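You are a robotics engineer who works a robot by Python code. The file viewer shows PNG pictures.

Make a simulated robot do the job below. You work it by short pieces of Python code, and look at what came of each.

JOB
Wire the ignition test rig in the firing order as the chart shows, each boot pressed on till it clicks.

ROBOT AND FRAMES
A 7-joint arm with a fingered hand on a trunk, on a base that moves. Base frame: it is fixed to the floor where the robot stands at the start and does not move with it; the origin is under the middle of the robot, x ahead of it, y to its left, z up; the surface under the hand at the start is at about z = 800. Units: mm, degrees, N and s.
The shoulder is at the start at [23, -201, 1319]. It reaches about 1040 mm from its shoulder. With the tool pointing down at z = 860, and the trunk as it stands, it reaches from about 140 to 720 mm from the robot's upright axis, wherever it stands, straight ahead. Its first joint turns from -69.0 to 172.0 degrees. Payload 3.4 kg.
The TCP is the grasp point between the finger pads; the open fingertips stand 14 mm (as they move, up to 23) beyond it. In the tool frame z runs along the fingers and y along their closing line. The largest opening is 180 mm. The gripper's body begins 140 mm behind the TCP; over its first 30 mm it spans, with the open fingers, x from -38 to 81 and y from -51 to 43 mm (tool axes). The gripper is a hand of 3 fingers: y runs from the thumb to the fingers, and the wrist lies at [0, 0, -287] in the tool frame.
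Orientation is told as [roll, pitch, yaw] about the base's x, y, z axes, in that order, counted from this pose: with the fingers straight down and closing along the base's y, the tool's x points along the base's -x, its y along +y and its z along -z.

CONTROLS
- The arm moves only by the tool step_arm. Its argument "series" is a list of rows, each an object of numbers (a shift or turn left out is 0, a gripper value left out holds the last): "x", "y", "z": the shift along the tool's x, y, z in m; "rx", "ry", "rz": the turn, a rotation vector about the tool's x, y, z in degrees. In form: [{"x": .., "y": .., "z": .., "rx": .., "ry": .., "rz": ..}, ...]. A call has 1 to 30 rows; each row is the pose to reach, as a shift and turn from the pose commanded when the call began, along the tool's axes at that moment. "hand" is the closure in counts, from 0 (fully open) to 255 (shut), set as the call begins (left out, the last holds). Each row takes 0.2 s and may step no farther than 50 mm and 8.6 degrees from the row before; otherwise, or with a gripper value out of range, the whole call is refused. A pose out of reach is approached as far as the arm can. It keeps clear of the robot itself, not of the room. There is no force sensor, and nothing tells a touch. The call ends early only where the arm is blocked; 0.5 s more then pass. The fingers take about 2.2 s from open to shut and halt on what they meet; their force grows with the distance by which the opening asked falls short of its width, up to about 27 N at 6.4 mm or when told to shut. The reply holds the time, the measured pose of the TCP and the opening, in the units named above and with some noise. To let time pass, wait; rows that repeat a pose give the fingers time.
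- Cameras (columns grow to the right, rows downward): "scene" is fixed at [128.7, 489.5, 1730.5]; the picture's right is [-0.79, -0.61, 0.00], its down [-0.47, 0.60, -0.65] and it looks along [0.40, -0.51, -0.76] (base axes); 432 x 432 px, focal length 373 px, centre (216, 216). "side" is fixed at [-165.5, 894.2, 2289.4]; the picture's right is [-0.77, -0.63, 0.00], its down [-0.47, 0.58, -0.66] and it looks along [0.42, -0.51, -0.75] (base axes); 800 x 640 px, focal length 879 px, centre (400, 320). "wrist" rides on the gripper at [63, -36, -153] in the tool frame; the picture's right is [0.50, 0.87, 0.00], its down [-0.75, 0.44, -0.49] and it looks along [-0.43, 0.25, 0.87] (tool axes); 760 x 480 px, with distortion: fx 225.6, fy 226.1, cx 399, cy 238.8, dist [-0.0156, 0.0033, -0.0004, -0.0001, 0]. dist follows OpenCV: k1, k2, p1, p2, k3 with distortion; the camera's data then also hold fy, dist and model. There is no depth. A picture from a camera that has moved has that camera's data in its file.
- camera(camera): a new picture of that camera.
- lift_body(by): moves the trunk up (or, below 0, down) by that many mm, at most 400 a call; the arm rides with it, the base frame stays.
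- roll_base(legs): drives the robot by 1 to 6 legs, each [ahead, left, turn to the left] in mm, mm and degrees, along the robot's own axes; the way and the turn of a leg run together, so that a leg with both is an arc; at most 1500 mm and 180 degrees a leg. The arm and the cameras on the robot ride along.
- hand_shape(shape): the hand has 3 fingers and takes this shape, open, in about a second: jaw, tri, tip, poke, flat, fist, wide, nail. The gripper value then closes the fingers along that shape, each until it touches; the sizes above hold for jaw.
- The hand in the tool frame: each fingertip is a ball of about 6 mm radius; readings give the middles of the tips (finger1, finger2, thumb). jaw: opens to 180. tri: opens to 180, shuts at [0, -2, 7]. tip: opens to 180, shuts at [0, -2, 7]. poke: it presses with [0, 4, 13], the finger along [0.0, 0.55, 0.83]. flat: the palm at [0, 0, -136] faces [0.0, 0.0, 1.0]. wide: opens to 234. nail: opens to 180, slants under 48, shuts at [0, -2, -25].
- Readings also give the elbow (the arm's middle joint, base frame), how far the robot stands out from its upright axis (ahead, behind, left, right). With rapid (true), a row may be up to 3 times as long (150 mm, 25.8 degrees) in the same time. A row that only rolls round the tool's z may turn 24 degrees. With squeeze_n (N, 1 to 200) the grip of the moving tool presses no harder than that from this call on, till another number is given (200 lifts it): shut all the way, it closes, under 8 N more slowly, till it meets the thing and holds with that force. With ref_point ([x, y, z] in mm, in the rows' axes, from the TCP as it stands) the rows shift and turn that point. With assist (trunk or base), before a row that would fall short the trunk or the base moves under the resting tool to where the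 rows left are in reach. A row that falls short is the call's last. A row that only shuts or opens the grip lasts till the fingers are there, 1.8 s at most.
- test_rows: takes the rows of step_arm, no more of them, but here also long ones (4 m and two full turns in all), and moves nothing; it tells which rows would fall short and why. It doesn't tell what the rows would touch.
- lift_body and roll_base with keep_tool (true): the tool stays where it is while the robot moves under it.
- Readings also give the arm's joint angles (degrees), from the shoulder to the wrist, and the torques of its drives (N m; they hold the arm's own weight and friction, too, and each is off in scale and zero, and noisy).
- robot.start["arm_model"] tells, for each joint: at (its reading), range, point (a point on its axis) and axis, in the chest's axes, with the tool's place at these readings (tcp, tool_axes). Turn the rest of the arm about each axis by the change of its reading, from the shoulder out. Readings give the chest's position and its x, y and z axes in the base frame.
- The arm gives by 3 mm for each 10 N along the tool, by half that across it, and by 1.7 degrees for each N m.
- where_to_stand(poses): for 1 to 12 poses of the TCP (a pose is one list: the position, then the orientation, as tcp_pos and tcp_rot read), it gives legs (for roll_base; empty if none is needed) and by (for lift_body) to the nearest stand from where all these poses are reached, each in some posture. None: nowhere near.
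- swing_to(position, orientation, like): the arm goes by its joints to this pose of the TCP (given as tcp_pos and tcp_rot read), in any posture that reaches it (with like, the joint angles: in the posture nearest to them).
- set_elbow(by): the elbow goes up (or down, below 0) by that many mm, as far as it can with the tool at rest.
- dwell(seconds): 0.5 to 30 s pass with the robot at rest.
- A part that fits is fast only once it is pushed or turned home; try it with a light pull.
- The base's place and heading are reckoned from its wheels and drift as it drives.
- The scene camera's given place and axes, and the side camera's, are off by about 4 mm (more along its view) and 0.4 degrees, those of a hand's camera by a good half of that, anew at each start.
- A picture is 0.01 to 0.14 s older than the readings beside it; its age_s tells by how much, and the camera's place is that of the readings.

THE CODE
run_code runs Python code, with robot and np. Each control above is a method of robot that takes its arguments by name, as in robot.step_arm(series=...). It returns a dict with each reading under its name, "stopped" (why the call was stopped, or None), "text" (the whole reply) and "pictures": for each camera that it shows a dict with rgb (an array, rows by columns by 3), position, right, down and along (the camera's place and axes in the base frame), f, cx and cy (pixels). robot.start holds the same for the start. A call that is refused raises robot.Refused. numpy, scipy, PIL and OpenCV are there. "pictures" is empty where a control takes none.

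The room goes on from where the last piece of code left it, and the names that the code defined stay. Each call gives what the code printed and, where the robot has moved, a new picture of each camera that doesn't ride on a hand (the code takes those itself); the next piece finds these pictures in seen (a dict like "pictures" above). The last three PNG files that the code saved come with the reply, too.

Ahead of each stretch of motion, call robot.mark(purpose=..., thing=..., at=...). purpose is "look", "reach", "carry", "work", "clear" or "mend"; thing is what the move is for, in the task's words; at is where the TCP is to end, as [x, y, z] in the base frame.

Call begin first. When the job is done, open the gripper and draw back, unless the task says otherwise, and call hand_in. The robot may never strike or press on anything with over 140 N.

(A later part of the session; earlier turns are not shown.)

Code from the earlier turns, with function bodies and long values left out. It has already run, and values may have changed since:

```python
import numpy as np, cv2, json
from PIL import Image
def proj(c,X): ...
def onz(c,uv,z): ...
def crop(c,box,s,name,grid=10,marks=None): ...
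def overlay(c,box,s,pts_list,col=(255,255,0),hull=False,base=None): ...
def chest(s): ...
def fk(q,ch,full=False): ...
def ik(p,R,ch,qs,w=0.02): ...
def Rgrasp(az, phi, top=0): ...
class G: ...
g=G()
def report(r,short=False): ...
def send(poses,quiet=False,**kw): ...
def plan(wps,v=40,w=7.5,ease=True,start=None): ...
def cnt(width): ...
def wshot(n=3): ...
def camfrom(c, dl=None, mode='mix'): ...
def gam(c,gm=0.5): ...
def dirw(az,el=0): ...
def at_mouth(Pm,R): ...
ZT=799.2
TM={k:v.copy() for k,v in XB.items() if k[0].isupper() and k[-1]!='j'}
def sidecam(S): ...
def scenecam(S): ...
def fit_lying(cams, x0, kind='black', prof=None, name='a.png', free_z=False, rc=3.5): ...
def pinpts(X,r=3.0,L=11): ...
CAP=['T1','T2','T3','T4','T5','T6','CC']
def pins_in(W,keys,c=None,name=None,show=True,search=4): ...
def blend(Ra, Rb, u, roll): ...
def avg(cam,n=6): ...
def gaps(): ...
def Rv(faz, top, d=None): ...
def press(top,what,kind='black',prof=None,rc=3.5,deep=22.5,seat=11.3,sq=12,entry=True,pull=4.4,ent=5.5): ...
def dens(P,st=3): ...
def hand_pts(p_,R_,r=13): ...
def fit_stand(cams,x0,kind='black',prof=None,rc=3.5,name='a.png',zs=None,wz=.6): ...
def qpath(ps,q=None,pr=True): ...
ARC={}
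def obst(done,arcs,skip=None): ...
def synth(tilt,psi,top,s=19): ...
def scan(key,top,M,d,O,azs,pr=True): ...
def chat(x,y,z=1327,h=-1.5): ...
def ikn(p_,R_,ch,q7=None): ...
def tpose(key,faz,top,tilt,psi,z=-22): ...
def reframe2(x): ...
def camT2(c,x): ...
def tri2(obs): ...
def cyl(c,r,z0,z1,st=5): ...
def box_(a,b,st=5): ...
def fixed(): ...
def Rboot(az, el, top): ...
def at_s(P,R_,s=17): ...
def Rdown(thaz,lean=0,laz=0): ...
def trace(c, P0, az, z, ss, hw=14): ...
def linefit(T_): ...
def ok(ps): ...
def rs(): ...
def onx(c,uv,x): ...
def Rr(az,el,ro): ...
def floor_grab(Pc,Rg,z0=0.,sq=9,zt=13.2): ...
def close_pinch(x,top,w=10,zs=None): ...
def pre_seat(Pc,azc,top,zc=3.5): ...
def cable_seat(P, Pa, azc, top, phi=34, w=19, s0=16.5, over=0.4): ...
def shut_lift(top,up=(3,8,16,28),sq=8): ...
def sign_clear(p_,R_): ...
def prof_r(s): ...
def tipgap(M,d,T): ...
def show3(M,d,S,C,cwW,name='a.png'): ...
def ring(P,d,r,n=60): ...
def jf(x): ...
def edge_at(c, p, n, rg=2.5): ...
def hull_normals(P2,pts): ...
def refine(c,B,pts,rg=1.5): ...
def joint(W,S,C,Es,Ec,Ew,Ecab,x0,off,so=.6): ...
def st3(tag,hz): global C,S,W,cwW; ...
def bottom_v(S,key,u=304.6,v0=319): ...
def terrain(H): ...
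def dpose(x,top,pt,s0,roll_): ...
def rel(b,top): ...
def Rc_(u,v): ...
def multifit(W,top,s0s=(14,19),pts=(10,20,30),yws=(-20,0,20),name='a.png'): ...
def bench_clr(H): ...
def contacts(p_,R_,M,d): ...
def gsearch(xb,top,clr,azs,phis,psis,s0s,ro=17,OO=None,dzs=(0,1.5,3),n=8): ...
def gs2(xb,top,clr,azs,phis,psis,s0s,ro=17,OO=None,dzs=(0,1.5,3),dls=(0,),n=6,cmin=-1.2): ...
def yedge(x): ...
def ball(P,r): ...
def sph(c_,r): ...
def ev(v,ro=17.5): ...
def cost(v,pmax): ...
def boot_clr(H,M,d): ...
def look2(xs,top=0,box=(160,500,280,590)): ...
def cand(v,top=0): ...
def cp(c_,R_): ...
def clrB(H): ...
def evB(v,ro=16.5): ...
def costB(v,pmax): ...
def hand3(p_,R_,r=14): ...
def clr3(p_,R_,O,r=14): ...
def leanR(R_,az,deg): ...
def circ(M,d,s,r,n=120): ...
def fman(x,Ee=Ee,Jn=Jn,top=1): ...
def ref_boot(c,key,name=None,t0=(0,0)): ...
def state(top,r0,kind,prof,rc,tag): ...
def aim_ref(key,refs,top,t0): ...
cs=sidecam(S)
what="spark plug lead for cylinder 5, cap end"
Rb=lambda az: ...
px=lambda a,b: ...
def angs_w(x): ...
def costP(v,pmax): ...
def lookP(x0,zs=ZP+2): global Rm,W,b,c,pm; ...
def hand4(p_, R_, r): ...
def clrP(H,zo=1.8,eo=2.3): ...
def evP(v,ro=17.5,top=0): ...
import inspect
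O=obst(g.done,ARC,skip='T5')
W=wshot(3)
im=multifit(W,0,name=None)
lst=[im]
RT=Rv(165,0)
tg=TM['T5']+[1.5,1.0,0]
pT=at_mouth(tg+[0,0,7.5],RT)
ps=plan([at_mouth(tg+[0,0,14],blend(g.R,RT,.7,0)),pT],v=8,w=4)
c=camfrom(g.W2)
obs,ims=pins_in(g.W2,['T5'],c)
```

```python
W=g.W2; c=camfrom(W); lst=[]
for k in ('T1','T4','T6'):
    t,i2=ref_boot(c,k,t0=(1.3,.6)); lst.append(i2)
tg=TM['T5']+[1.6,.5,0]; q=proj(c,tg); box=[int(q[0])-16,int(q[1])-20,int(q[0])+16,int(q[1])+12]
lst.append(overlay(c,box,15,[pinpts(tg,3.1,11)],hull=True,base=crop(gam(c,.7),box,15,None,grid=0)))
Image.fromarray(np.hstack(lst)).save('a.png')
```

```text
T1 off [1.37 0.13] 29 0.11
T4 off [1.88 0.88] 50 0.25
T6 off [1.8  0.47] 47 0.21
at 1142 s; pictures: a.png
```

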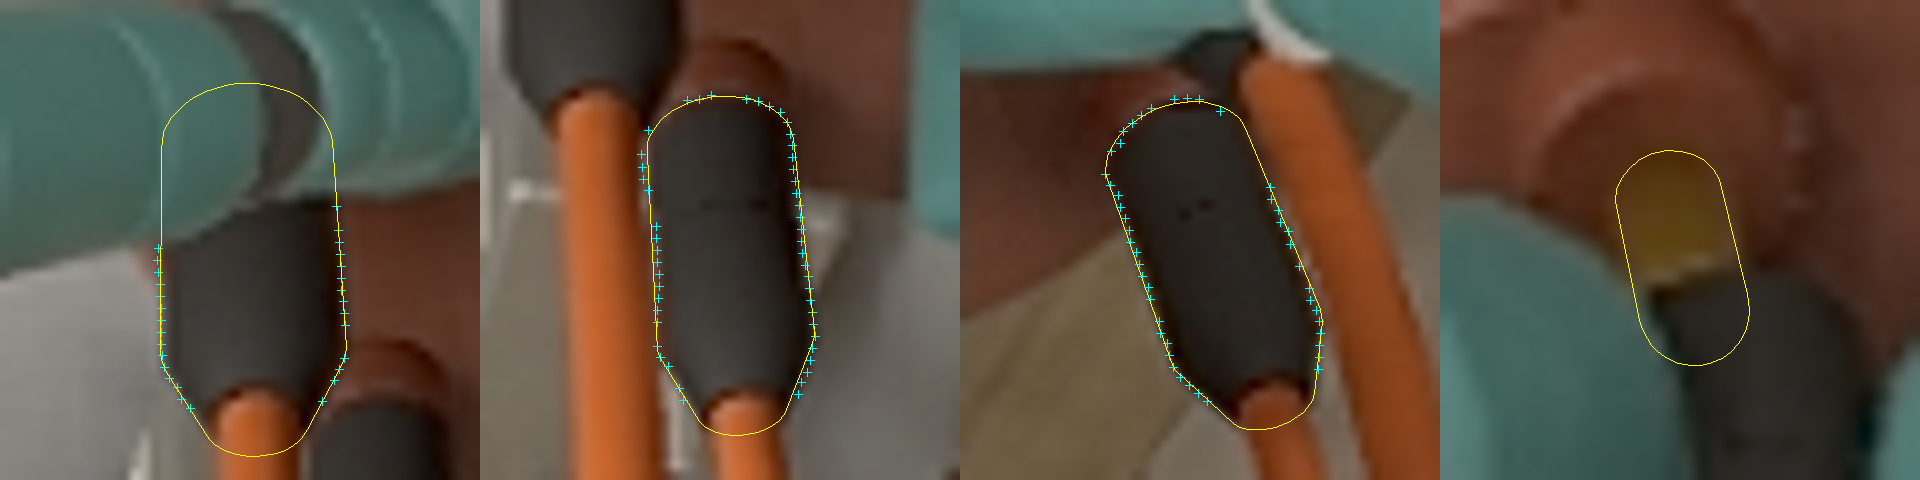

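```python
g.tgt=TM['T5']+[1.7,.45,0]; g.wc=.1
res=press(0,what); print(res)
```

```text
in err [-0.6 -0.4  1.2] F [-0.6 -0.2  4.2] mouth [-1.1  0.3 -3.4] M [ 3.7 -6.2 23.2] [17. 13.] w 15.4 rms 0.16 28
home err [-0.4  1.5  8.7] F [-3.  -0.4 16.9] mouth [-0.7  2.  -9.9] M [ 2.9 -5.3 20.5] [15. 12.] w 16.5 rms 0.24 36
pull err [-1.1  1.5 -2. ] F [-2.2  1.2 -2.5] mouth [ -2.3   1.8 -10.4] M [ 3.3 -6.7 23.5] [17. 14.] w 16.0 rms 0.17 30
False
at 1146 s; pictures: scene, side, a.png
```

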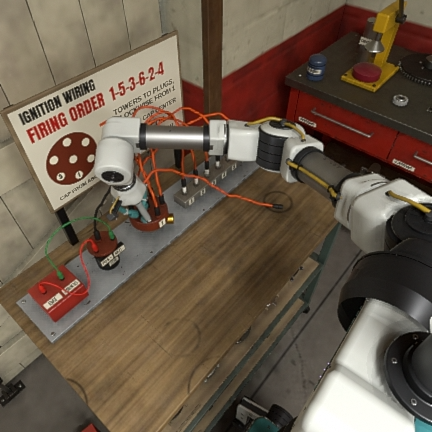

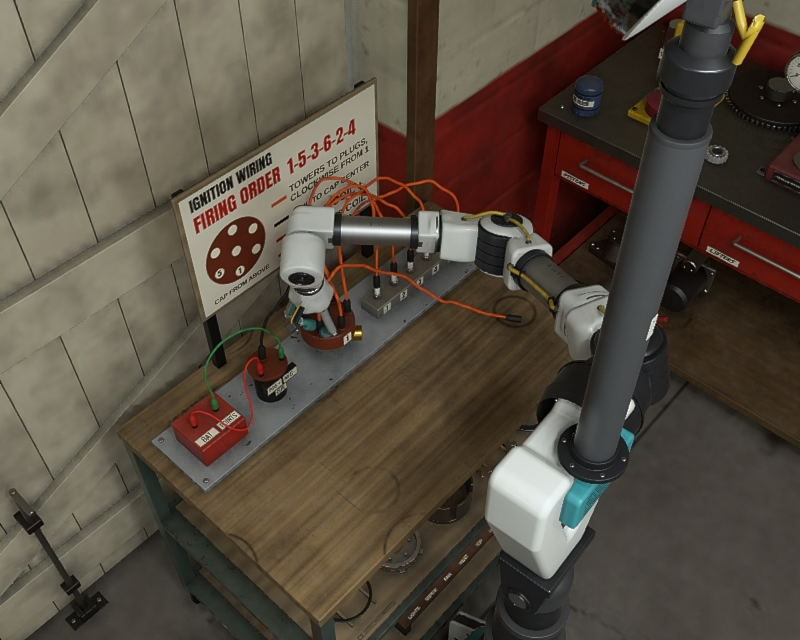

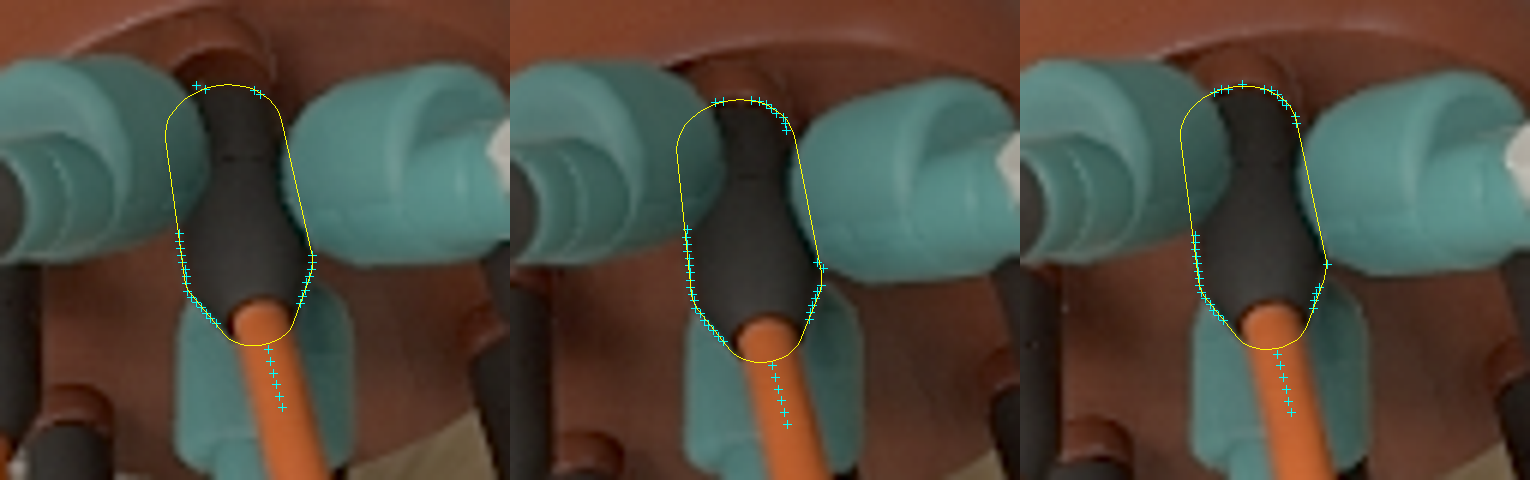

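```python
robot.mark(purpose="work",thing=what,at=list((g.p+[0,0,2.6]).round()))
send([(g.p+[0,0,2.6],g.R)],quiet=True); F,mo=state(0,g.r0,'black',None,3.5,'pull2'); report(g.last); report(g.r0)
Image.fromarray(np.hstack(g.ims[-2:])).save('a.png')
```

```text
pull2 err [-1.1  1.3 -4.1] F [-1.1  1.2 -6.3] mouth [ -2.1   1.8 -10.3] M [ 3.6 -6.6 23.9] [17. 14.] w 15.7 rms 0.19 33
t 1146.8 pos [712.1  18.4 933.3] err [-1.1  1.3 -4.1] rot [-0.2  0.2 -0. ] w 15.7 stop None
  q [74.3, 31.3, -73.5, 73.6, -124.7, 94.1, -128.8] tau [33.59, 2.38, 11.06, 3.61, 0.17, -0.24, 0.08] elbow [387.1, -135.9, 1216.7] tips [[5.8, 7.7, 6.6], [-9.1, 7.3, 6.7], [-0.3, -13.2, 6.5]] chest [64.2, 253.5, 1305.0]
t 1143.0 pos [713.8  15.1 947. ] err [ 0.6 -2.   9.6] rot [ 0.  -0.2  0.1] w 15.3 stop None
  q [75.1, 31.7, -72.8, 74.2, -124.4, 95.3, -129.0] tau [28.71, -0.01, 9.13, 3.14, 0.73, -0.15, 0.02] elbow [391.5, -139.6, 1221.9] tips [[8.4, 7.0, 5.7], [-8.7, 7.3, 7.6], [0.2, -13.1, 6.1]] chest [63.9, 253.7, 1305.2]
at 1147 s; pictures: scene, side, a.png
```

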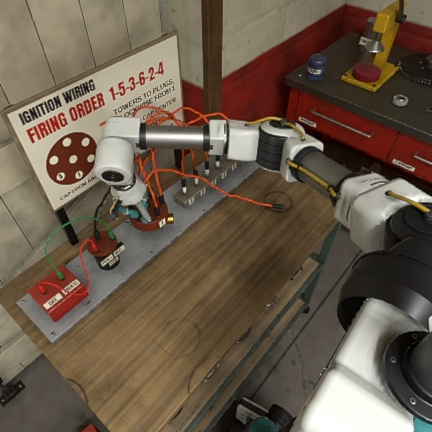

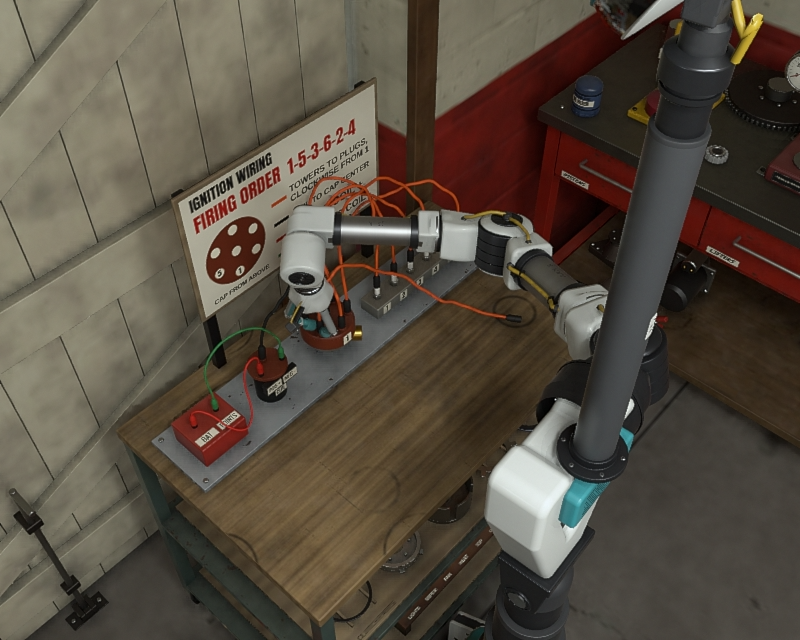

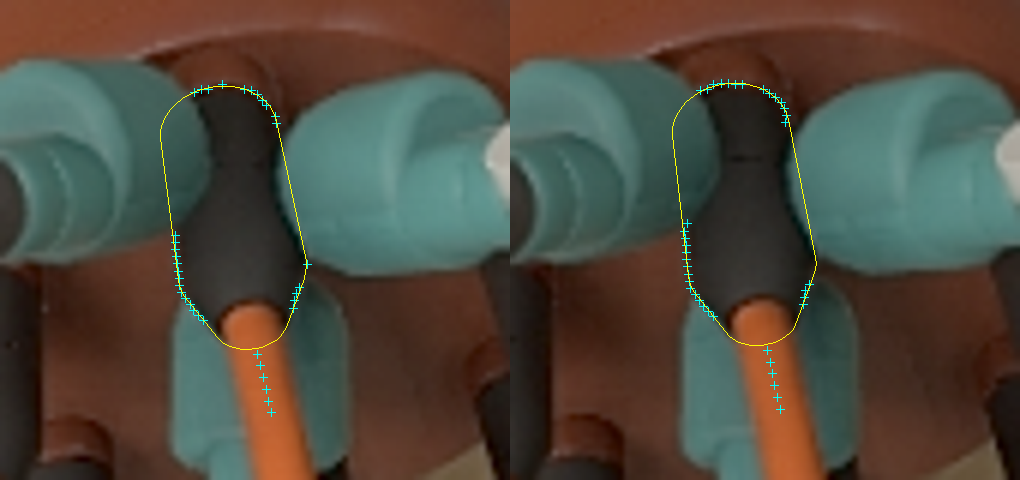

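```python
g.done.append('T5')
p_=g.pA-[0,0,g.n0-1.5]; R_=g.RA
O=obst(g.done,ARC)
print({k:TM[k].round(1) for k in CAP})
for az in (105,120,135,150,165):
    wp=[(p_+dirw(az)*3+[0,0,14],R_),(p_+dirw(az)*14+[0,0,30],R_),(p_+dirw(az)*50+[0,0,55],R_),(p_+dirw(az)*90+[0,0,70],R_)]
    ps=plan(wp,v=10,start=(p_,R_),ease=False)
    res={}
    for a,b in ps:
        for cl in clr3(a,b,O,r=21):
            if cl[1] not in res or cl[0]<res[cl[1]][0]: res[cl[1]]=cl
    print(az,sorted(res.values())[:5])
print(ARC['E'].round(),ARC['K'].round())
```

```text
{'T1': array([684.3, -22.3, 918.7]), 'T2': array([748. , -68.4, 918.6]), 'T3': array([757.1,   9.4, 918.7]), 'T4': array([702.4, -64.4, 918.8]), 'T5': array([711.5,  14.6, 918.6]), 'T6': array([775.4, -32.5, 918.6]), 'CC': array([729.7, -27.6, 918.8])}
105 [(-10.7, 'aK', '1', 1038), (0.3, 'aE', '2', 1025), (4.7, 'T5', 't', 928), (7.0, 'CC', '2', 937), (17.0, 'aG', '1', 983)]
120 [(-6.9, 'aK', 'p', 1082), (-0.1, 'aE', '2', 1025), (4.8, 'T5', '2', 937), (7.1, 'CC', '2', 937), (20.1, 'T3', '1', 937)]
135 [(-6.5, 'aK', 'p', 1082), (-0.5, 'aE', '2', 1025), (5.0, 'T5', '2', 937), (7.1, 'CC', '2', 937), (20.1, 'T3', '1', 937)]
150 [(-6.2, 'aK', 'p', 1082), (-0.9, 'aE', '2', 1025), (5.2, 'T5', '2', 937), (6.9, 'CC', '2', 937), (19.9, 'T1', '2', 937)]
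165 [(-5.9, 'aK', 'p', 1082), (-3.8, 'aE', '2', 1002), (5.3, 'T5', 't', 928), (6.8, 'CC', '2', 937), (19.7, 'T1', '2', 937)]
[[ 686  -21  940]
 [ 697  -22  990]
 [ 712  -35 1060]
 [ 722  -70 1130]
 [ 725 -130 1160]
 [ 720 -185 1100]
 [ 716 -182 1000]
 [ 715 -180  912]] [[ 730.  -28.  943.]
 [ 731.  -29.  969.]
 [ 731.  -25.  995.]
 [ 732.  -18. 1021.]
 [ 733.   -9. 1045.]
 [ 734.   10. 1064.]
 [ 733.   34. 1074.]
 [ 727.   58. 1085.]
 [ 719.   81. 1081.]
 [ 726.   95. 1061.]
 [ 737.  107. 1041.]
 [ 748.  119. 1020.]
 [ 754.  129.  997.]
 [ 758.  136.  972.]
 [ 761.  140.  946.]]
at 1147 s; pictures: none, as the robot has not moved
```

```python
az=152
robot.mark(purpose="clear",thing=what,at=list((p_+dirw(az)*50+[0,0,55]).round()))
send([(p_,R_),(p_,R_),(p_,R_)],hand=cnt(31),quiet=True)
wp=[(p_+dirw(az)*3+[0,0,14],R_),(p_+dirw(az)*14+[0,0,30],R_),(p_+dirw(az)*50+[0,0,55],R_)]
ps=plan(wp,v=14)
if ok(ps): send(ps)
W=wshot(3); Image.fromarray(gam(W,.75)['rgb']).save('a.png')
c=camfrom(W); lst=[]
for k in ('T5','T1','T3','T4'):
    try: t,i2=ref_boot(c,k,t0=(1.3,.6)); lst.append(i2)
    except Exception as e: print(k,e)
Image.fromarray(np.hstack(lst)).save('b.png')
```

```text
t 1150.1 pos [668.   39.6 985.4] err [-1.  -0.9  0. ] rot [-0.1 -0.1  0. ] w 31.4 stop None
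  q [76.5, 33.8, -71.5, 85.1, -122.1, 102.3, -122.5] tau [27.31, 0.16, 9.6, 2.83, 0.91, -0.07, 0.12] elbow [383.6, -152.4, 1232.6] tips [[20.1, 11.1, 8.3], [-18.6, 11.1, 6.6], [0.1, -22.3, 7.0]] chest [63.1, 253.4, 1304.3]
T5 Singular matrix
T1 off [0.5  0.98] 40 0.19
T3 off [0.97 0.79] 14 0.14
T4 Singular matrix
at 1150 s; pictures: scene, side, a.png, b.png
```

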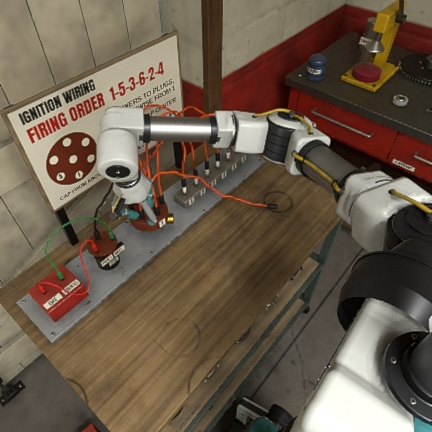

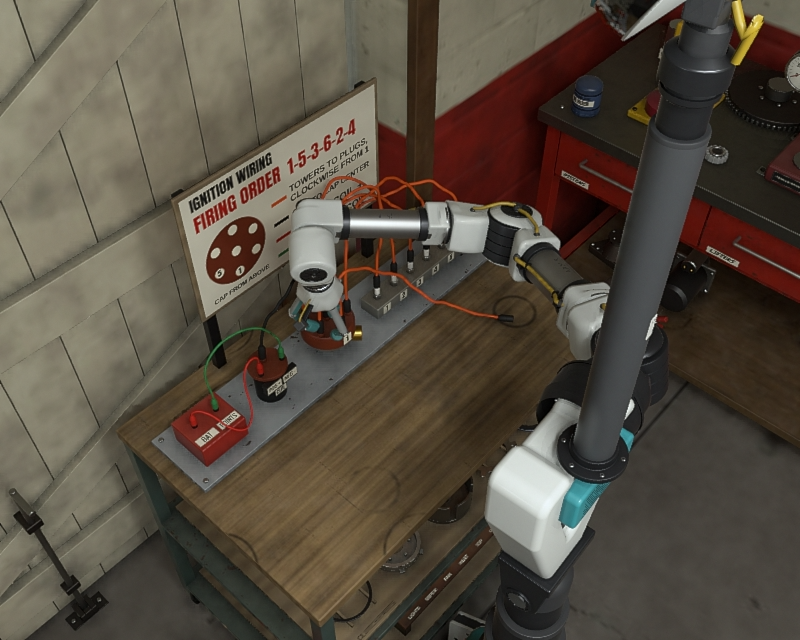

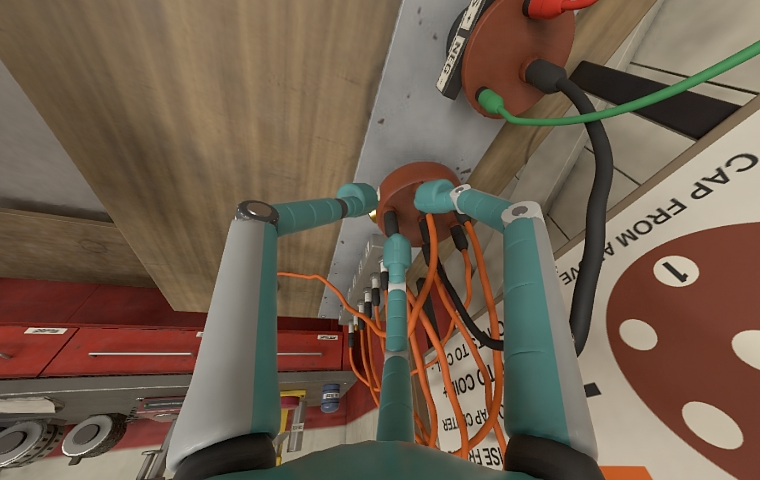

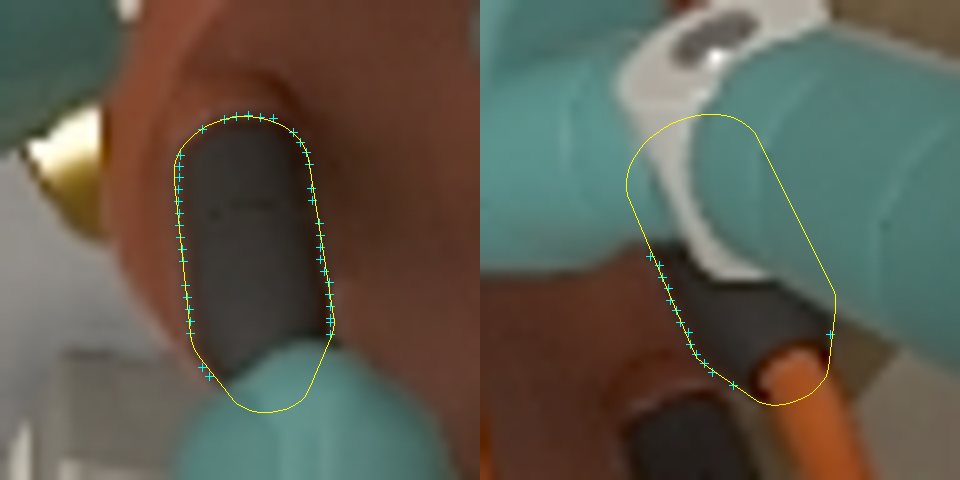

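```python
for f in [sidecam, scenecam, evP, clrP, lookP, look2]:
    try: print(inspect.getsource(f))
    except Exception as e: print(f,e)
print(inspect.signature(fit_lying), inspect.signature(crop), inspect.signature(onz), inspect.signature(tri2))
cs=sidecam(); cn=scenecam()
crop(gam(cs,.8),(280,170,560,370),5,'a.png'); crop(gam(cn,.8),(120,120,320,250),6,'b.png')
```

```text
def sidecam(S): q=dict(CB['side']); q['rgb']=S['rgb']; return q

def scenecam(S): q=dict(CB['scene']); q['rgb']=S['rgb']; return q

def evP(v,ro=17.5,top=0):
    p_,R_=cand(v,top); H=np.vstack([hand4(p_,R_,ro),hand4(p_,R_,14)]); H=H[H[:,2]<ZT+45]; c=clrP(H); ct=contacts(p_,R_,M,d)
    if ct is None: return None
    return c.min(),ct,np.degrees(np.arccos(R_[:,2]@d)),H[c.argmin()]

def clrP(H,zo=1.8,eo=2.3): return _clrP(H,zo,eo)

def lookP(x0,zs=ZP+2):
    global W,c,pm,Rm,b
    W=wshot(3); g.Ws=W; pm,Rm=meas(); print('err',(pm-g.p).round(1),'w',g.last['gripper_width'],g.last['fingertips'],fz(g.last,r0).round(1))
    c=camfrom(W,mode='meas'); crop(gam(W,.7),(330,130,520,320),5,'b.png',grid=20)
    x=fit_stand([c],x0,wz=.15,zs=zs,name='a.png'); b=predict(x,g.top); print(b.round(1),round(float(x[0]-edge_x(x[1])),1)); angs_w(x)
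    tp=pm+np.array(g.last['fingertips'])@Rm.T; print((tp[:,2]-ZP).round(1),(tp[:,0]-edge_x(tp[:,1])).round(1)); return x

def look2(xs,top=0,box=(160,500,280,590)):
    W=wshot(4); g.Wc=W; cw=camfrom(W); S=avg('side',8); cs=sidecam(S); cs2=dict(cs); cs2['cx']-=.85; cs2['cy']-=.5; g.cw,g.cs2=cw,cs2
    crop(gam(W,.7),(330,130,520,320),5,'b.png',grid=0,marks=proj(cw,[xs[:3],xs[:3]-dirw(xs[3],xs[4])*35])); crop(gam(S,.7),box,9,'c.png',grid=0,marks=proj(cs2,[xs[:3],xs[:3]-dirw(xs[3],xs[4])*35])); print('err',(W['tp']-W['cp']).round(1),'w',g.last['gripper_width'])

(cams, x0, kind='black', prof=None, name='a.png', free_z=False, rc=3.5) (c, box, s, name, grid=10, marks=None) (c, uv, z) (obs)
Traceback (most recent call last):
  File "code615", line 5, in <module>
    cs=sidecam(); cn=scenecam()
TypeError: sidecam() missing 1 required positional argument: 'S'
at 1150 s; pictures: none, as the robot has not moved
```

```python
cs=sidecam(avg('side',8)); cn=scenecam(avg('scene',8))
crop(gam(cs,.8),(280,170,560,370),5,'a.png'); crop(gam(cn,.8),(120,120,320,250),6,'b.png')
```

```text
at 1150 s; pictures: a.png, b.png
```

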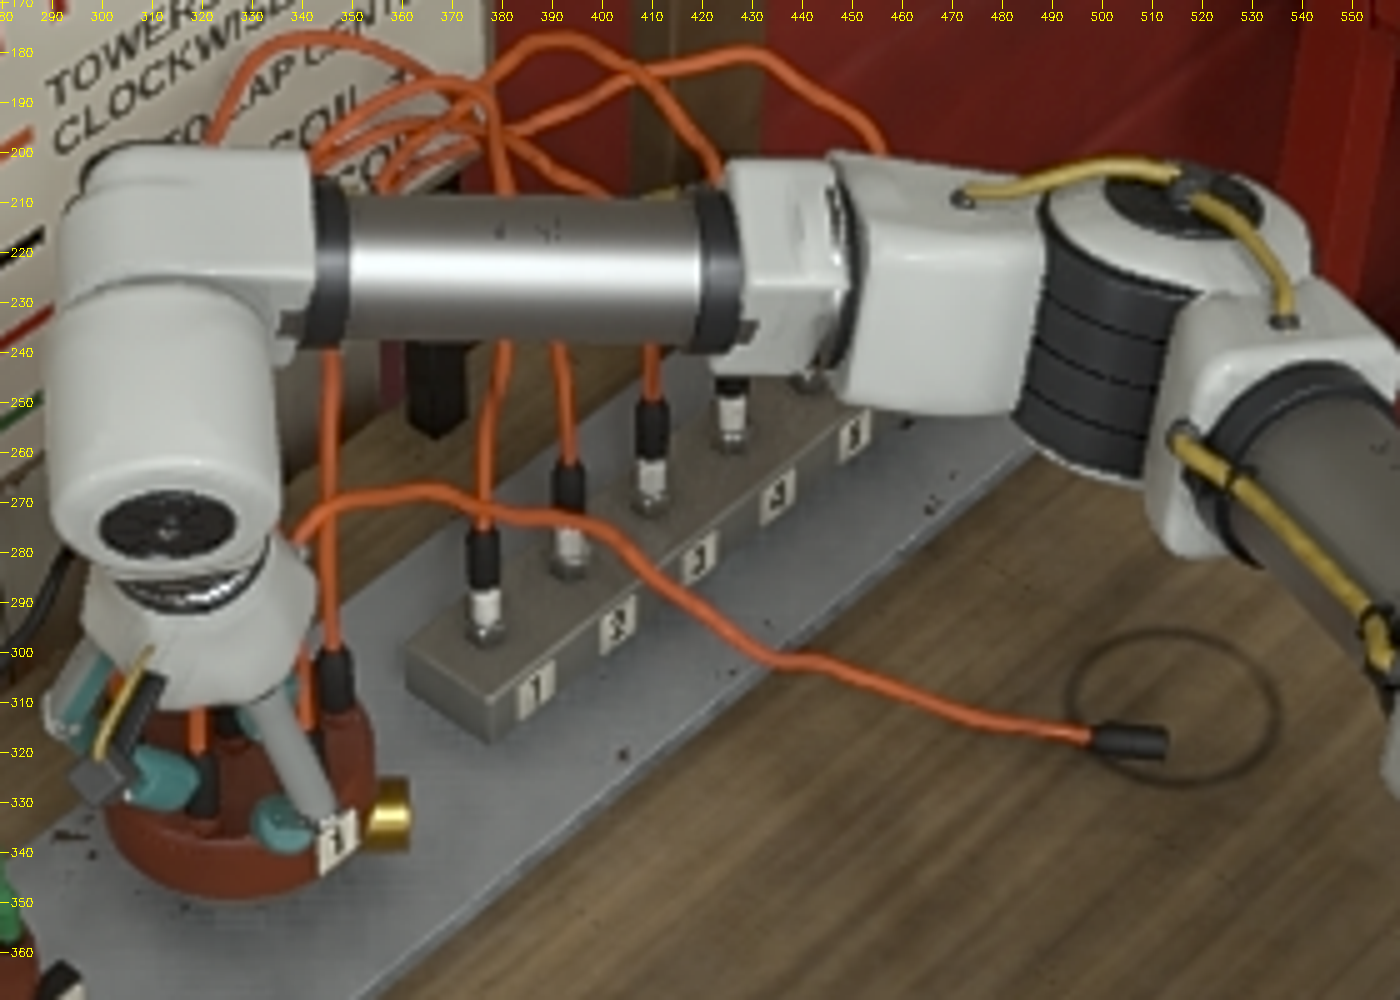

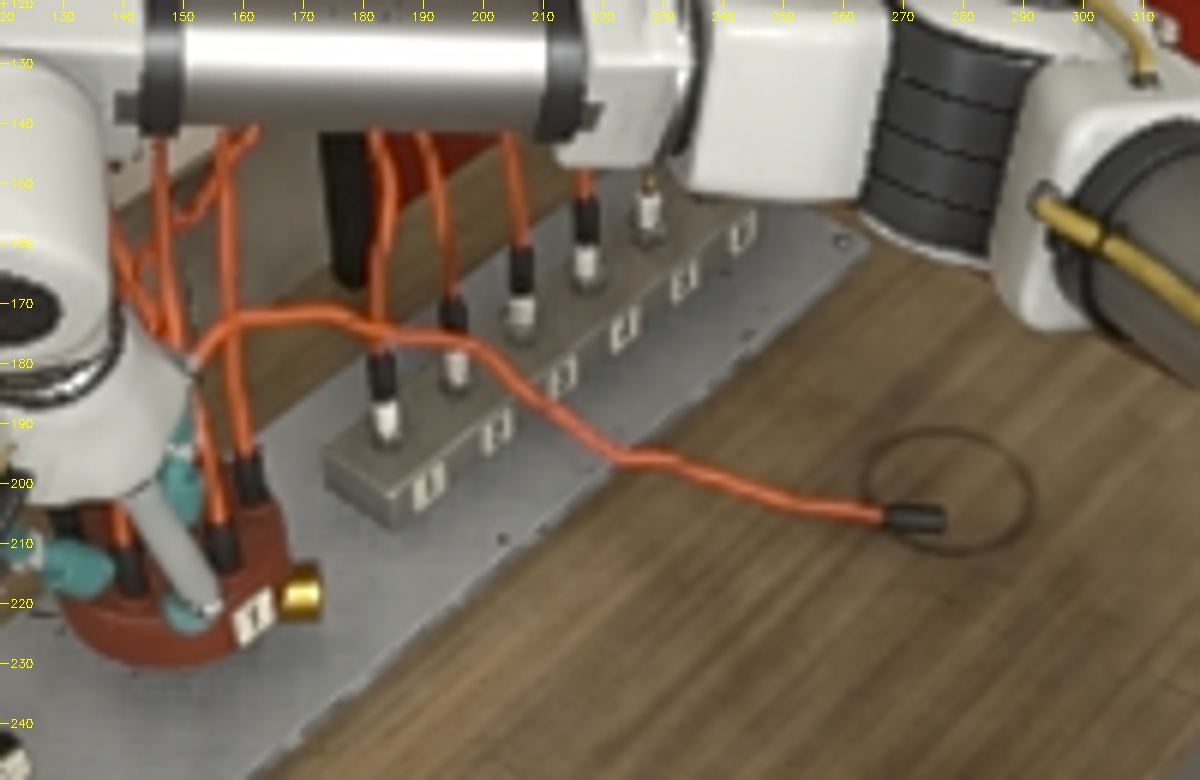

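```python
m=onz(cs,(513,318.3),ZT+7.3); t_=onz(cs,(497.5,316.8),ZT+10); print(m,t_, onz(cn,(277,206.3),ZT+7.3), onz(cn,(266.5,205.3),ZT+10))
dd=m-t_; az=np.degrees(np.arctan2(dd[1],dd[0]))%360
x=fit_stand([cs,cn],np.r_[m,az,-8],name='a.png'); xB=x.copy()
for a,b_ in [((497.5,316.8),(266.5,205.3)),((476,313.5),(251,203)),((443,302),(229,196)),((434,301),(223,195.5)),((401,275),(199,177)),((367,268),(174,171.5)),((346,270),(157,173))]:
    print(tri2([(cs,a),(cn,b_)]))
print(TM['P5'],g.last['robot x, y, heading'] if 'robot x, y, heading' in g.last else g.last.keys())
```

```text
[ 440.93599059 -334.37803553  806.5       ] [ 470.80981759 -315.51992153  809.2       ] [ 442.28747939 -335.69362671  806.5       ] [ 472.63505775 -317.53871518  809.2       ]
mouth [ 441.9 -333.1  807.1] az,el [218.9  -9.3] tail [ 469.  -311.2  812.8] [29, 18]
(array([ 474.8, -323.4,  800.5]), np.float64(0.4))
(array([ 553.6, -365.2,  724.6]), np.float64(0.7))
(array([ 562.1, -223.5,  881.8]), np.float64(0.5))
(array([ 555.4, -176.5,  929.4]), np.float64(0.3))
(array([ 617.3, -142.9,  998.4]), np.float64(0.1))
(array([ 666.9,  -94.1, 1029.8]), np.float64(0.2))
(array([ 678.3,  -41.1, 1059.7]), np.float64(0.1))
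[ 690.67340283 -401.60948223  888.17836487] [55.6, 259.2, -3.3]
at 1150 s; pictures: a.png
```

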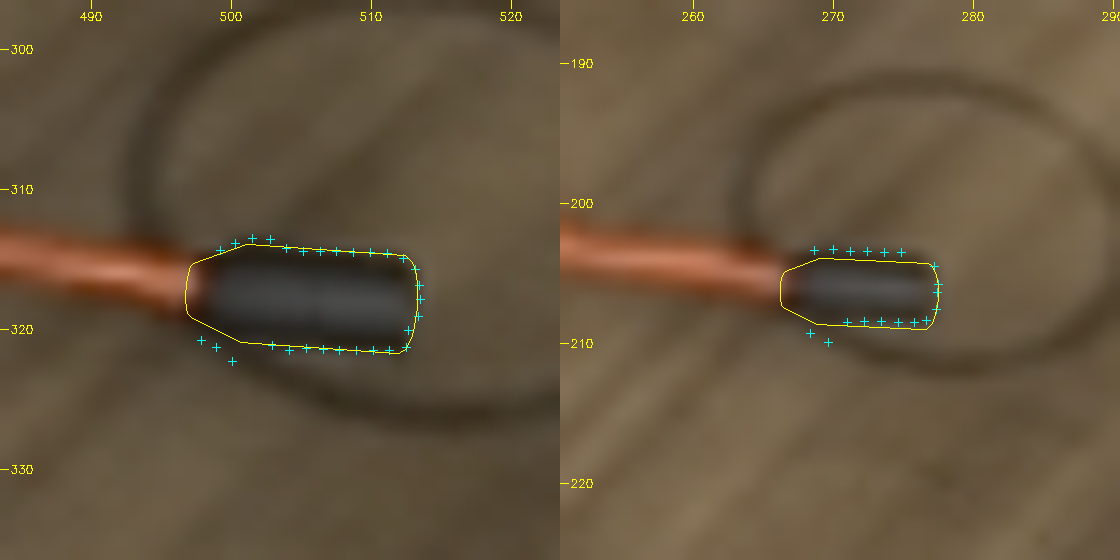

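```python
W=wshot(4); cw=camfrom(W)
crop(gam(W,.75),(240,190,460,370),6,'a.png',marks=proj(cw,[xB[:3],xB[:3]-dirw(xB[3],xB[4])*35]))
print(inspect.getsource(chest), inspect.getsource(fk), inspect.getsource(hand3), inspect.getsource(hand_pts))
for p_,R_,r in g.log:
    pass
seen_=[]
for p_,R_,r in g.log:
    b_=tuple(np.round(r['robot x, y, heading']).tolist())
    if (not seen_ or seen_[-1][0]!=b_): seen_.append((b_,r['t']))
print(seen_)
for k in ('P3','P4','P6'):
    L=[(r['t'],r['joint angles'],r['robot x, y, heading'],r['chest position'],R_[:,2].round(2)) for p_,R_,r in g.log if np.linalg.norm(p_-TM[k]-[0,0,8])<14]
    print(k,L[-1] if L else None)
```

```text
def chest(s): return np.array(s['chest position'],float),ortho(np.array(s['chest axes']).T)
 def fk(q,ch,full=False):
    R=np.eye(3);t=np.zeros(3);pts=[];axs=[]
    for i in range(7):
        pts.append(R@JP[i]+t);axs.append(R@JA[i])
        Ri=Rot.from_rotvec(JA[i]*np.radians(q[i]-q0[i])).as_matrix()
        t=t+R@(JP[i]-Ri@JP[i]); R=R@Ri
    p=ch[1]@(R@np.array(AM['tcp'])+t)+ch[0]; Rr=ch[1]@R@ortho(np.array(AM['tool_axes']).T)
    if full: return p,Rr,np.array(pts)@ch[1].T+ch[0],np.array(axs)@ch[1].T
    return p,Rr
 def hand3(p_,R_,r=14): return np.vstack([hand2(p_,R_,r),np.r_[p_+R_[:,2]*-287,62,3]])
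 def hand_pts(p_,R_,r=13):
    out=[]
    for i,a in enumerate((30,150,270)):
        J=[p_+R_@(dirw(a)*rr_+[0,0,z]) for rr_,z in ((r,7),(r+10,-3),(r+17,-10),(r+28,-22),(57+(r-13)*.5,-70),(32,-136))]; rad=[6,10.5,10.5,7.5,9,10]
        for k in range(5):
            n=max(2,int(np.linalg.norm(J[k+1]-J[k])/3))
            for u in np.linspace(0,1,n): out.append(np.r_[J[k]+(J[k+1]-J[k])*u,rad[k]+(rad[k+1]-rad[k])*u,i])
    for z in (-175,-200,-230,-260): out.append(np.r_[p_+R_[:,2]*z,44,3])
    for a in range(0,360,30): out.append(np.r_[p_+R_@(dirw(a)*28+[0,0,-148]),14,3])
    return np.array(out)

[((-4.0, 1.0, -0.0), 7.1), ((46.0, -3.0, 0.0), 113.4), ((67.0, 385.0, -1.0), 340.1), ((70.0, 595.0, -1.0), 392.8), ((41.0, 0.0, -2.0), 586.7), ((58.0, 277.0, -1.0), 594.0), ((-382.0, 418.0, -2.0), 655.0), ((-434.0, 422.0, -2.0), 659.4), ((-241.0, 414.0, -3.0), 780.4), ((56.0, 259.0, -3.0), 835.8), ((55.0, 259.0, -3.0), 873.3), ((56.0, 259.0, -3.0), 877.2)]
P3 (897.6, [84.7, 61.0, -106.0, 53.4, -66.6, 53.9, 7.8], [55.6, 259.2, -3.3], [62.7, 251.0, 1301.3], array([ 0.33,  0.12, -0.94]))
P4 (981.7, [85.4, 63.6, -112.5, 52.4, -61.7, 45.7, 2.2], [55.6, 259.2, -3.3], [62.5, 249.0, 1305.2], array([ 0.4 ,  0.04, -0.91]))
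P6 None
at 1150 s; pictures: a.png
```

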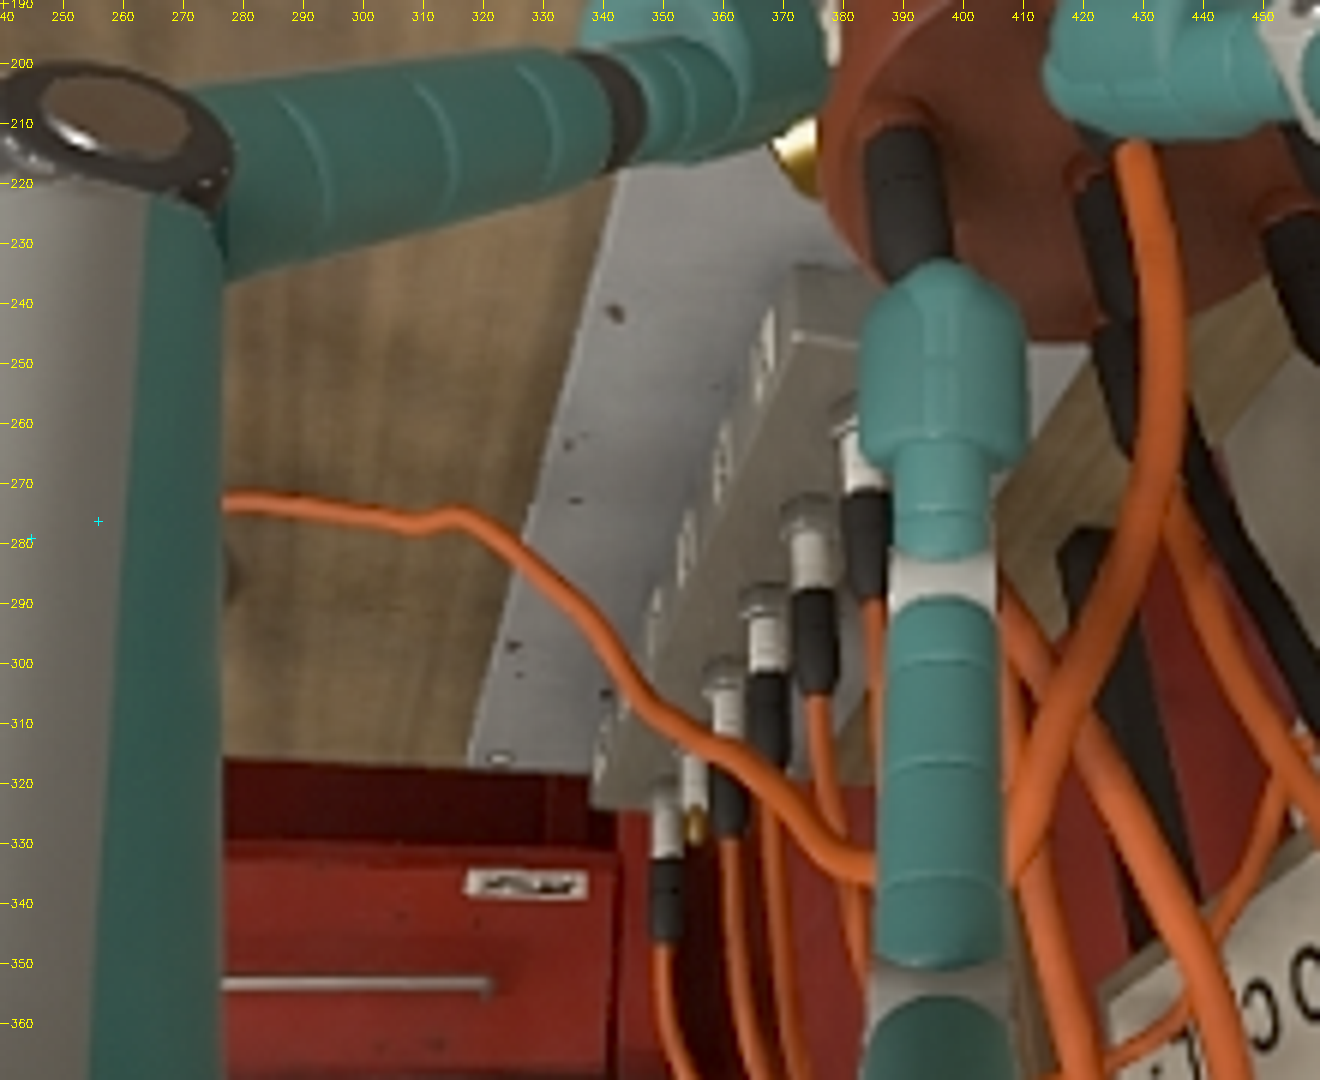

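```python
wpx=np.array([(277,273),(295,274.5),(308,277),(316,275),(325,281),(338,293),(347,307),(360,314),(370,322),(378,332),(385,334)])
spx=np.array([(497.5,316.8),(476,313.5),(460,307.5),(443,302),(434,301),(420,289),(401,275),(385,273),(367,268),(346,270),(339,277)])
sd=np.vstack([np.linspace(a,b_,30) for a,b_ in zip(spx[:-1],spx[1:])])
CBL=[]
for p in wpx:
    res=[tri2([(cw,p),(cs,s)]) for s in sd]; i=int(np.argmin([r[1] if r[0][2]>795 else 99 for r in res])); print(res[i][0].round(),res[i][1],sd[i].round()); CBL.append(res[i][0])
CBL=np.array(CBL)
```

```text
[ 512. -292.  814.] 0.0 [477. 314.]
[ 551. -274.  828.] 0.0 [458. 307.]
[ 580. -247.  850.] 0.0 [441. 302.]
[ 594. -241.  849.] 0.0 [435. 301.]
[ 612. -234.  866.] 0.1 [426. 294.]
[ 637. -216.  900.] 0.1 [413. 284.]
[ 652. -192.  938.] 0.1 [401. 275.]
[ 667. -152.  968.] 0.1 [384. 273.]
[ 677. -129.  990.] 0.1 [374. 270.]
[ 682. -107. 1010.] 0.1 [366. 268.]
[ 686.  -91. 1019.] 0.0 [359. 269.]
at 1150 s; pictures: none, as the robot has not moved
```

```python
ARC['B']=np.vstack([[442,-334,806.5],[472,-315,808],CBL,[[693,-55,1035],[702,-12,1025],[709,10,985],[711.5,14.6,942]]])
O=obst(g.done,ARC); OB={k:v for k,v in O.items()}
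OB['aB']=(dens(ARC['B'][3:],4),3.5)
xB=np.array([442,-334,806.5,211,-2.])
for az in (212,218,224,230):
    for phi in (42,48,55):
        Rg=Rgrasp(az,phi,1); pg=np.r_[xB[:2]-dirw(211)[:2]*48,ZT+20]
        q,e=ik(pg,Rg,chest(g.last),np.array([85,60,-100,80,-70,70,20.])); 
        print(az,phi,clr3(pg,Rg,OB)[:3],q.round(),round(e,1))
for faz in (185,200,215):
    for pt in (10,25):
        Rp=Rgrasp(faz,90+pt,1); pp=TM['P5']+[0,0,30]; q,e=ik(pp,Rp,chest(g.last),np.array([85,60,-100,60,-70,50,20.])); print(faz,pt,Rp[:,2].round(2),q.round(),round(e,1),clr3(pp,Rp,{k:v for k,v in O.items() if k not in('aB','P5')})[:2])
```

```text
212 42 [(-11.2, 'aE', 'p', 1007), (-4.6, 'aB', 'p', 963), (1.5, 'aA', 'p', 1002)] [  77.   36. -123.   33.  -90.   97.   23.] 0.0
212 48 [(9.9, 'aE', 'p', 1031), (14.0, 'aA', 'p', 1018), (21.1, 'aB', 'p', 961)] [  80.   42. -122.   42.  -90.   93.   27.] 0.0
212 55 [(28.8, 'aD', 'p', 1124), (33.8, 'aF', 'p', 1058), (36.4, 'aA', 'p', 1030)] [  82.   48. -119.   51.  -90.   88.   29.] 0.0
218 42 [(-13.1, 'aB', 'p', 970), (-0.2, 'aE', 'p', 1007), (23.2, 'aA', 'p', 998)] [  79.   38. -124.   41.  -93.   95.   25.] 0.0
218 48 [(16.2, 'aB', 'p', 970), (17.7, 'aE', 'p', 1027), (31.5, 'aA', 'p', 1014)] [  81.   43. -122.   49.  -93.   91.   26.] 0.0
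218 55 [(31.6, 'aB', 't', 828), (34.8, 'aD', 'p', 1123), (42.5, 'aE', 'p', 1051)] [  83.   50. -120.   56.  -94.   87.   27.] 0.0
224 42 [(-13.5, 'aB', 'p', 976), (17.1, 'aE', 'p', 1007), (34.3, 'aD', 'p', 1044)] [  81.   40. -125.   48.  -97.   93.   25.] 0.0
224 48 [(16.1, 'aB', 'p', 976), (30.7, 'aE', 'p', 1027), (44.1, 'aD', 'p', 1107)] [  83.   45. -123.   54.  -97.   89.   26.] 0.0
224 55 [(25.3, 'aB', 't', 828), (43.8, 'aD', 'p', 1122), (51.6, 'aE', 'p', 1051)] [  84.   51. -120.   60.  -97.   86.   26.] 0.0
230 42 [(-4.3, 'aB', 'p', 981), (37.3, 'aE', 'p', 1007), (37.5, 'aD', 'p', 1030)] [  83.   42. -126.   55. -100.   91.   26.] 0.0
230 48 [(14.1, 'aB', 't', 828), (47.0, 'aE', 'p', 1027), (51.9, 'aD', 'p', 1065)] [  84.   46. -124.   60. -100.   88.   25.] 0.0
230 55 [(19.4, 'aB', 't', 828), (54.9, 'aD', 'p', 1121), (63.6, 'aE', 'p', 1047)] [  85.   52. -121.   65. -100.   84.   24.] 0.0
185 10 [ 0.17  0.02 -0.98] [  80.   42. -118.    4.  -48.   73.   11.] 0.8 [(3.9, 'aD', '2', 993), (12.8, 'aC', 't', 996)]
185 25 [ 0.42  0.04 -0.91] [ 79.  63. -99.  40. -62.  53.  20.] 0.0 [(-3.1, 'aD', '2', 993), (0.4, 'aC', 't', 978)]
200 10 [ 0.16  0.06 -0.98] [  82.   42. -145.    6.  -20.   73.   -5.] 7.4 [(-6.9, 'aD', '2', 989), (13.7, 'aC', 't', 1007)]
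200 25 [ 0.4   0.14 -0.91] [ 75.  58. -94.  27. -55.  62.  -4.] 0.0 [(5.4, 'aD', '2', 961), (9.5, 'aC', 't', 984)]
215 10 [ 0.14  0.1  -0.98] [  82.   43. -145.    6.  -19.   75.  -21.] 16.0 [(1.4, 'aD', '2', 989), (13.2, 'aC', 't', 1015)]
215 25 [ 0.35  0.24 -0.91] [  79.   48. -145.    9.   -1.   71.  -31.] 6.4 [(12.7, 'aD', '2', 945), (13.2, 'aC', 't', 996)]
at 1150 s; pictures: none, as the robot has not moved
```

```python
what="spark plug lead for cylinder 5, plug end"
O['aB']=(dens(ARC['B'],4),3.5)
R1=Rgrasp(300,88,1)
wp=[(g.p+[-32,20,14],g.R),(np.array([590,72,1020.]),blend(g.R,R1,(.5,.3),100)),(np.array([535,60,1020.]),R1)]
ps=plan(wp,v=30,w=7.5); print(len(ps),ok(ps)); qpath(ps)
res={}
for a,b in ps:
    for cl in clr3(a,b,O,r=22):
        if cl[1] not in res or cl[0]<res[cl[1]][0]: res[cl[1]]=cl
print(sorted(res.values())[:5])
print([clr3(ps[-1][0]+np.array([-8,-140,0])*u,R1,O,r=22)[0] for u in (0,.5,1)])
```

```text
18 True
[[  76   34  -71   87 -121  103 -121    0]
 [  75   36  -67   94 -117  109 -103    0]
 [  72   37  -62   97 -114  110  -82    0]
 [  69   38  -59   99 -112  113  -60    0]
 [  67   40  -56  101 -110  113  -39    0]
 [  64   42  -53  103 -109  113  -19    0]] [  63   43  -51  103 -108  113  -14    0]
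[(28.6, 'aK', '1', 1060), (32.2, 'aB', '2', 1010), (41.0, 'aE', '2', 998), (58.0, 'aG', '1', 976), (59.7, 'T5', '2', 937)]
[(129.7, 'aK', 'p', 1080), (123.3, 'aE', 'p', 1127), (109.7, 'aE', 'p', 1139)]
at 1150 s; pictures: scene, side
```

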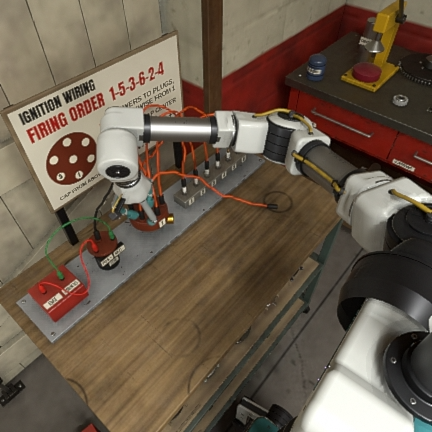

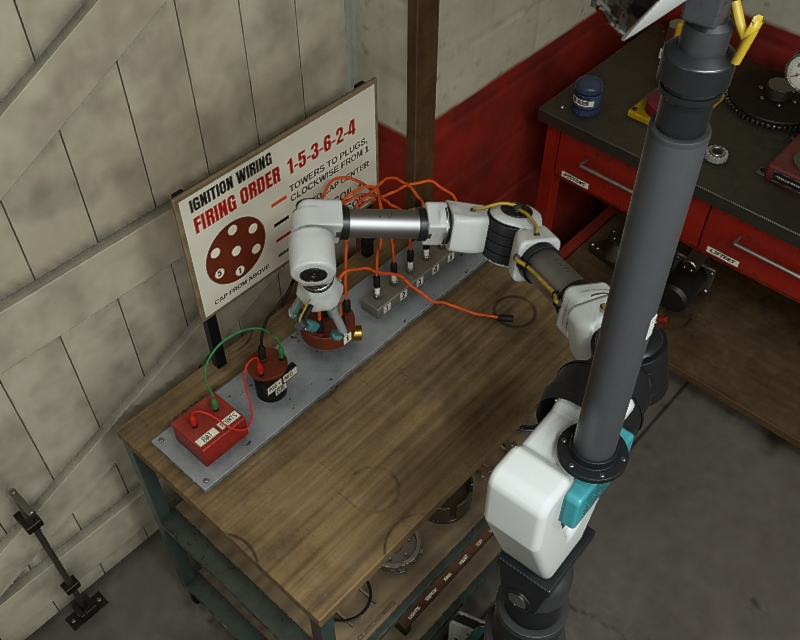

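```python
wp=[(g.p+[-32,20,10],g.R),(np.array([590,66,1000.]),blend(g.R,R1,(.5,.3),100)),(np.array([550,40,985.]),R1)]
ps=plan(wp,v=30,w=8)
robot.mark(purpose="clear",thing="spark plug lead for cylinder 5, cap end",at=[550,40,985])
if ok(ps):
    r=send(ps)
    if not r['stopped']:
        robot.mark(purpose="reach",thing=what,at=[542,-100,985])
        r=robot.roll_base(legs=[[0,-140,0]]); g.last=r; print(r['text']); W=rs(); print(g.p)
        Image.fromarray(gam(W,.75)['rgb']).save('a.png')
```

```text
t 1153.9 pos [550.7  39.7 984.6] err [ 0.7 -0.3 -0.4] rot [-0.1 -0.   0.3] w 31.2 stop None
  q [70.0, 46.9, -66.2, 99.9, -104.9, 101.2, -15.1] tau [23.26, 2.61, 9.26, 2.97, 1.18, -0.12, 0.14] elbow [326.6, -220.6, 1220.7] tips [[20.1, 11.1, 8.3], [-18.6, 11.1, 6.6], [0.1, -22.3, 7.0]] chest [62.8, 252.9, 1307.7]
t: 1156.1
tcp_pos: [543.1, -105.2, 984.5]
tcp_rot: [1.1, 1.8, 150.3]
gripper_width: 31.2
shape: tri
fingertips: [[20.1, 11.1, 8.3], [-18.6, 11.1, 6.6], [0.1, -22.3, 7.0]]
joint angles: [70.0, 46.8, -66.2, 99.9, -104.9, 101.3, -15.1]
joint torques: [23.38, 2.75, 9.26, 3.15, 0.98, -0.11, 0.13]
elbow: [313.0, -360.7, 1220.8]
trunk travel left (down, up): [-414.0, 129.0]
robot x, y, heading: [48.8, 118.2, -3.5]
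stands out: [605.0, 282.0, 269.0, 550.0]
chest position: [53.7, 108.8, 1307.1]
chest axes: [[0.998, -0.062, -0.0141], [0.0621, 0.9981, 0.0047], [0.0137, -0.0056, 0.9999]]
[ 542.4921659  -104.38778368  984.87423411]
at 1156 s; pictures: scene, side, a.png
```

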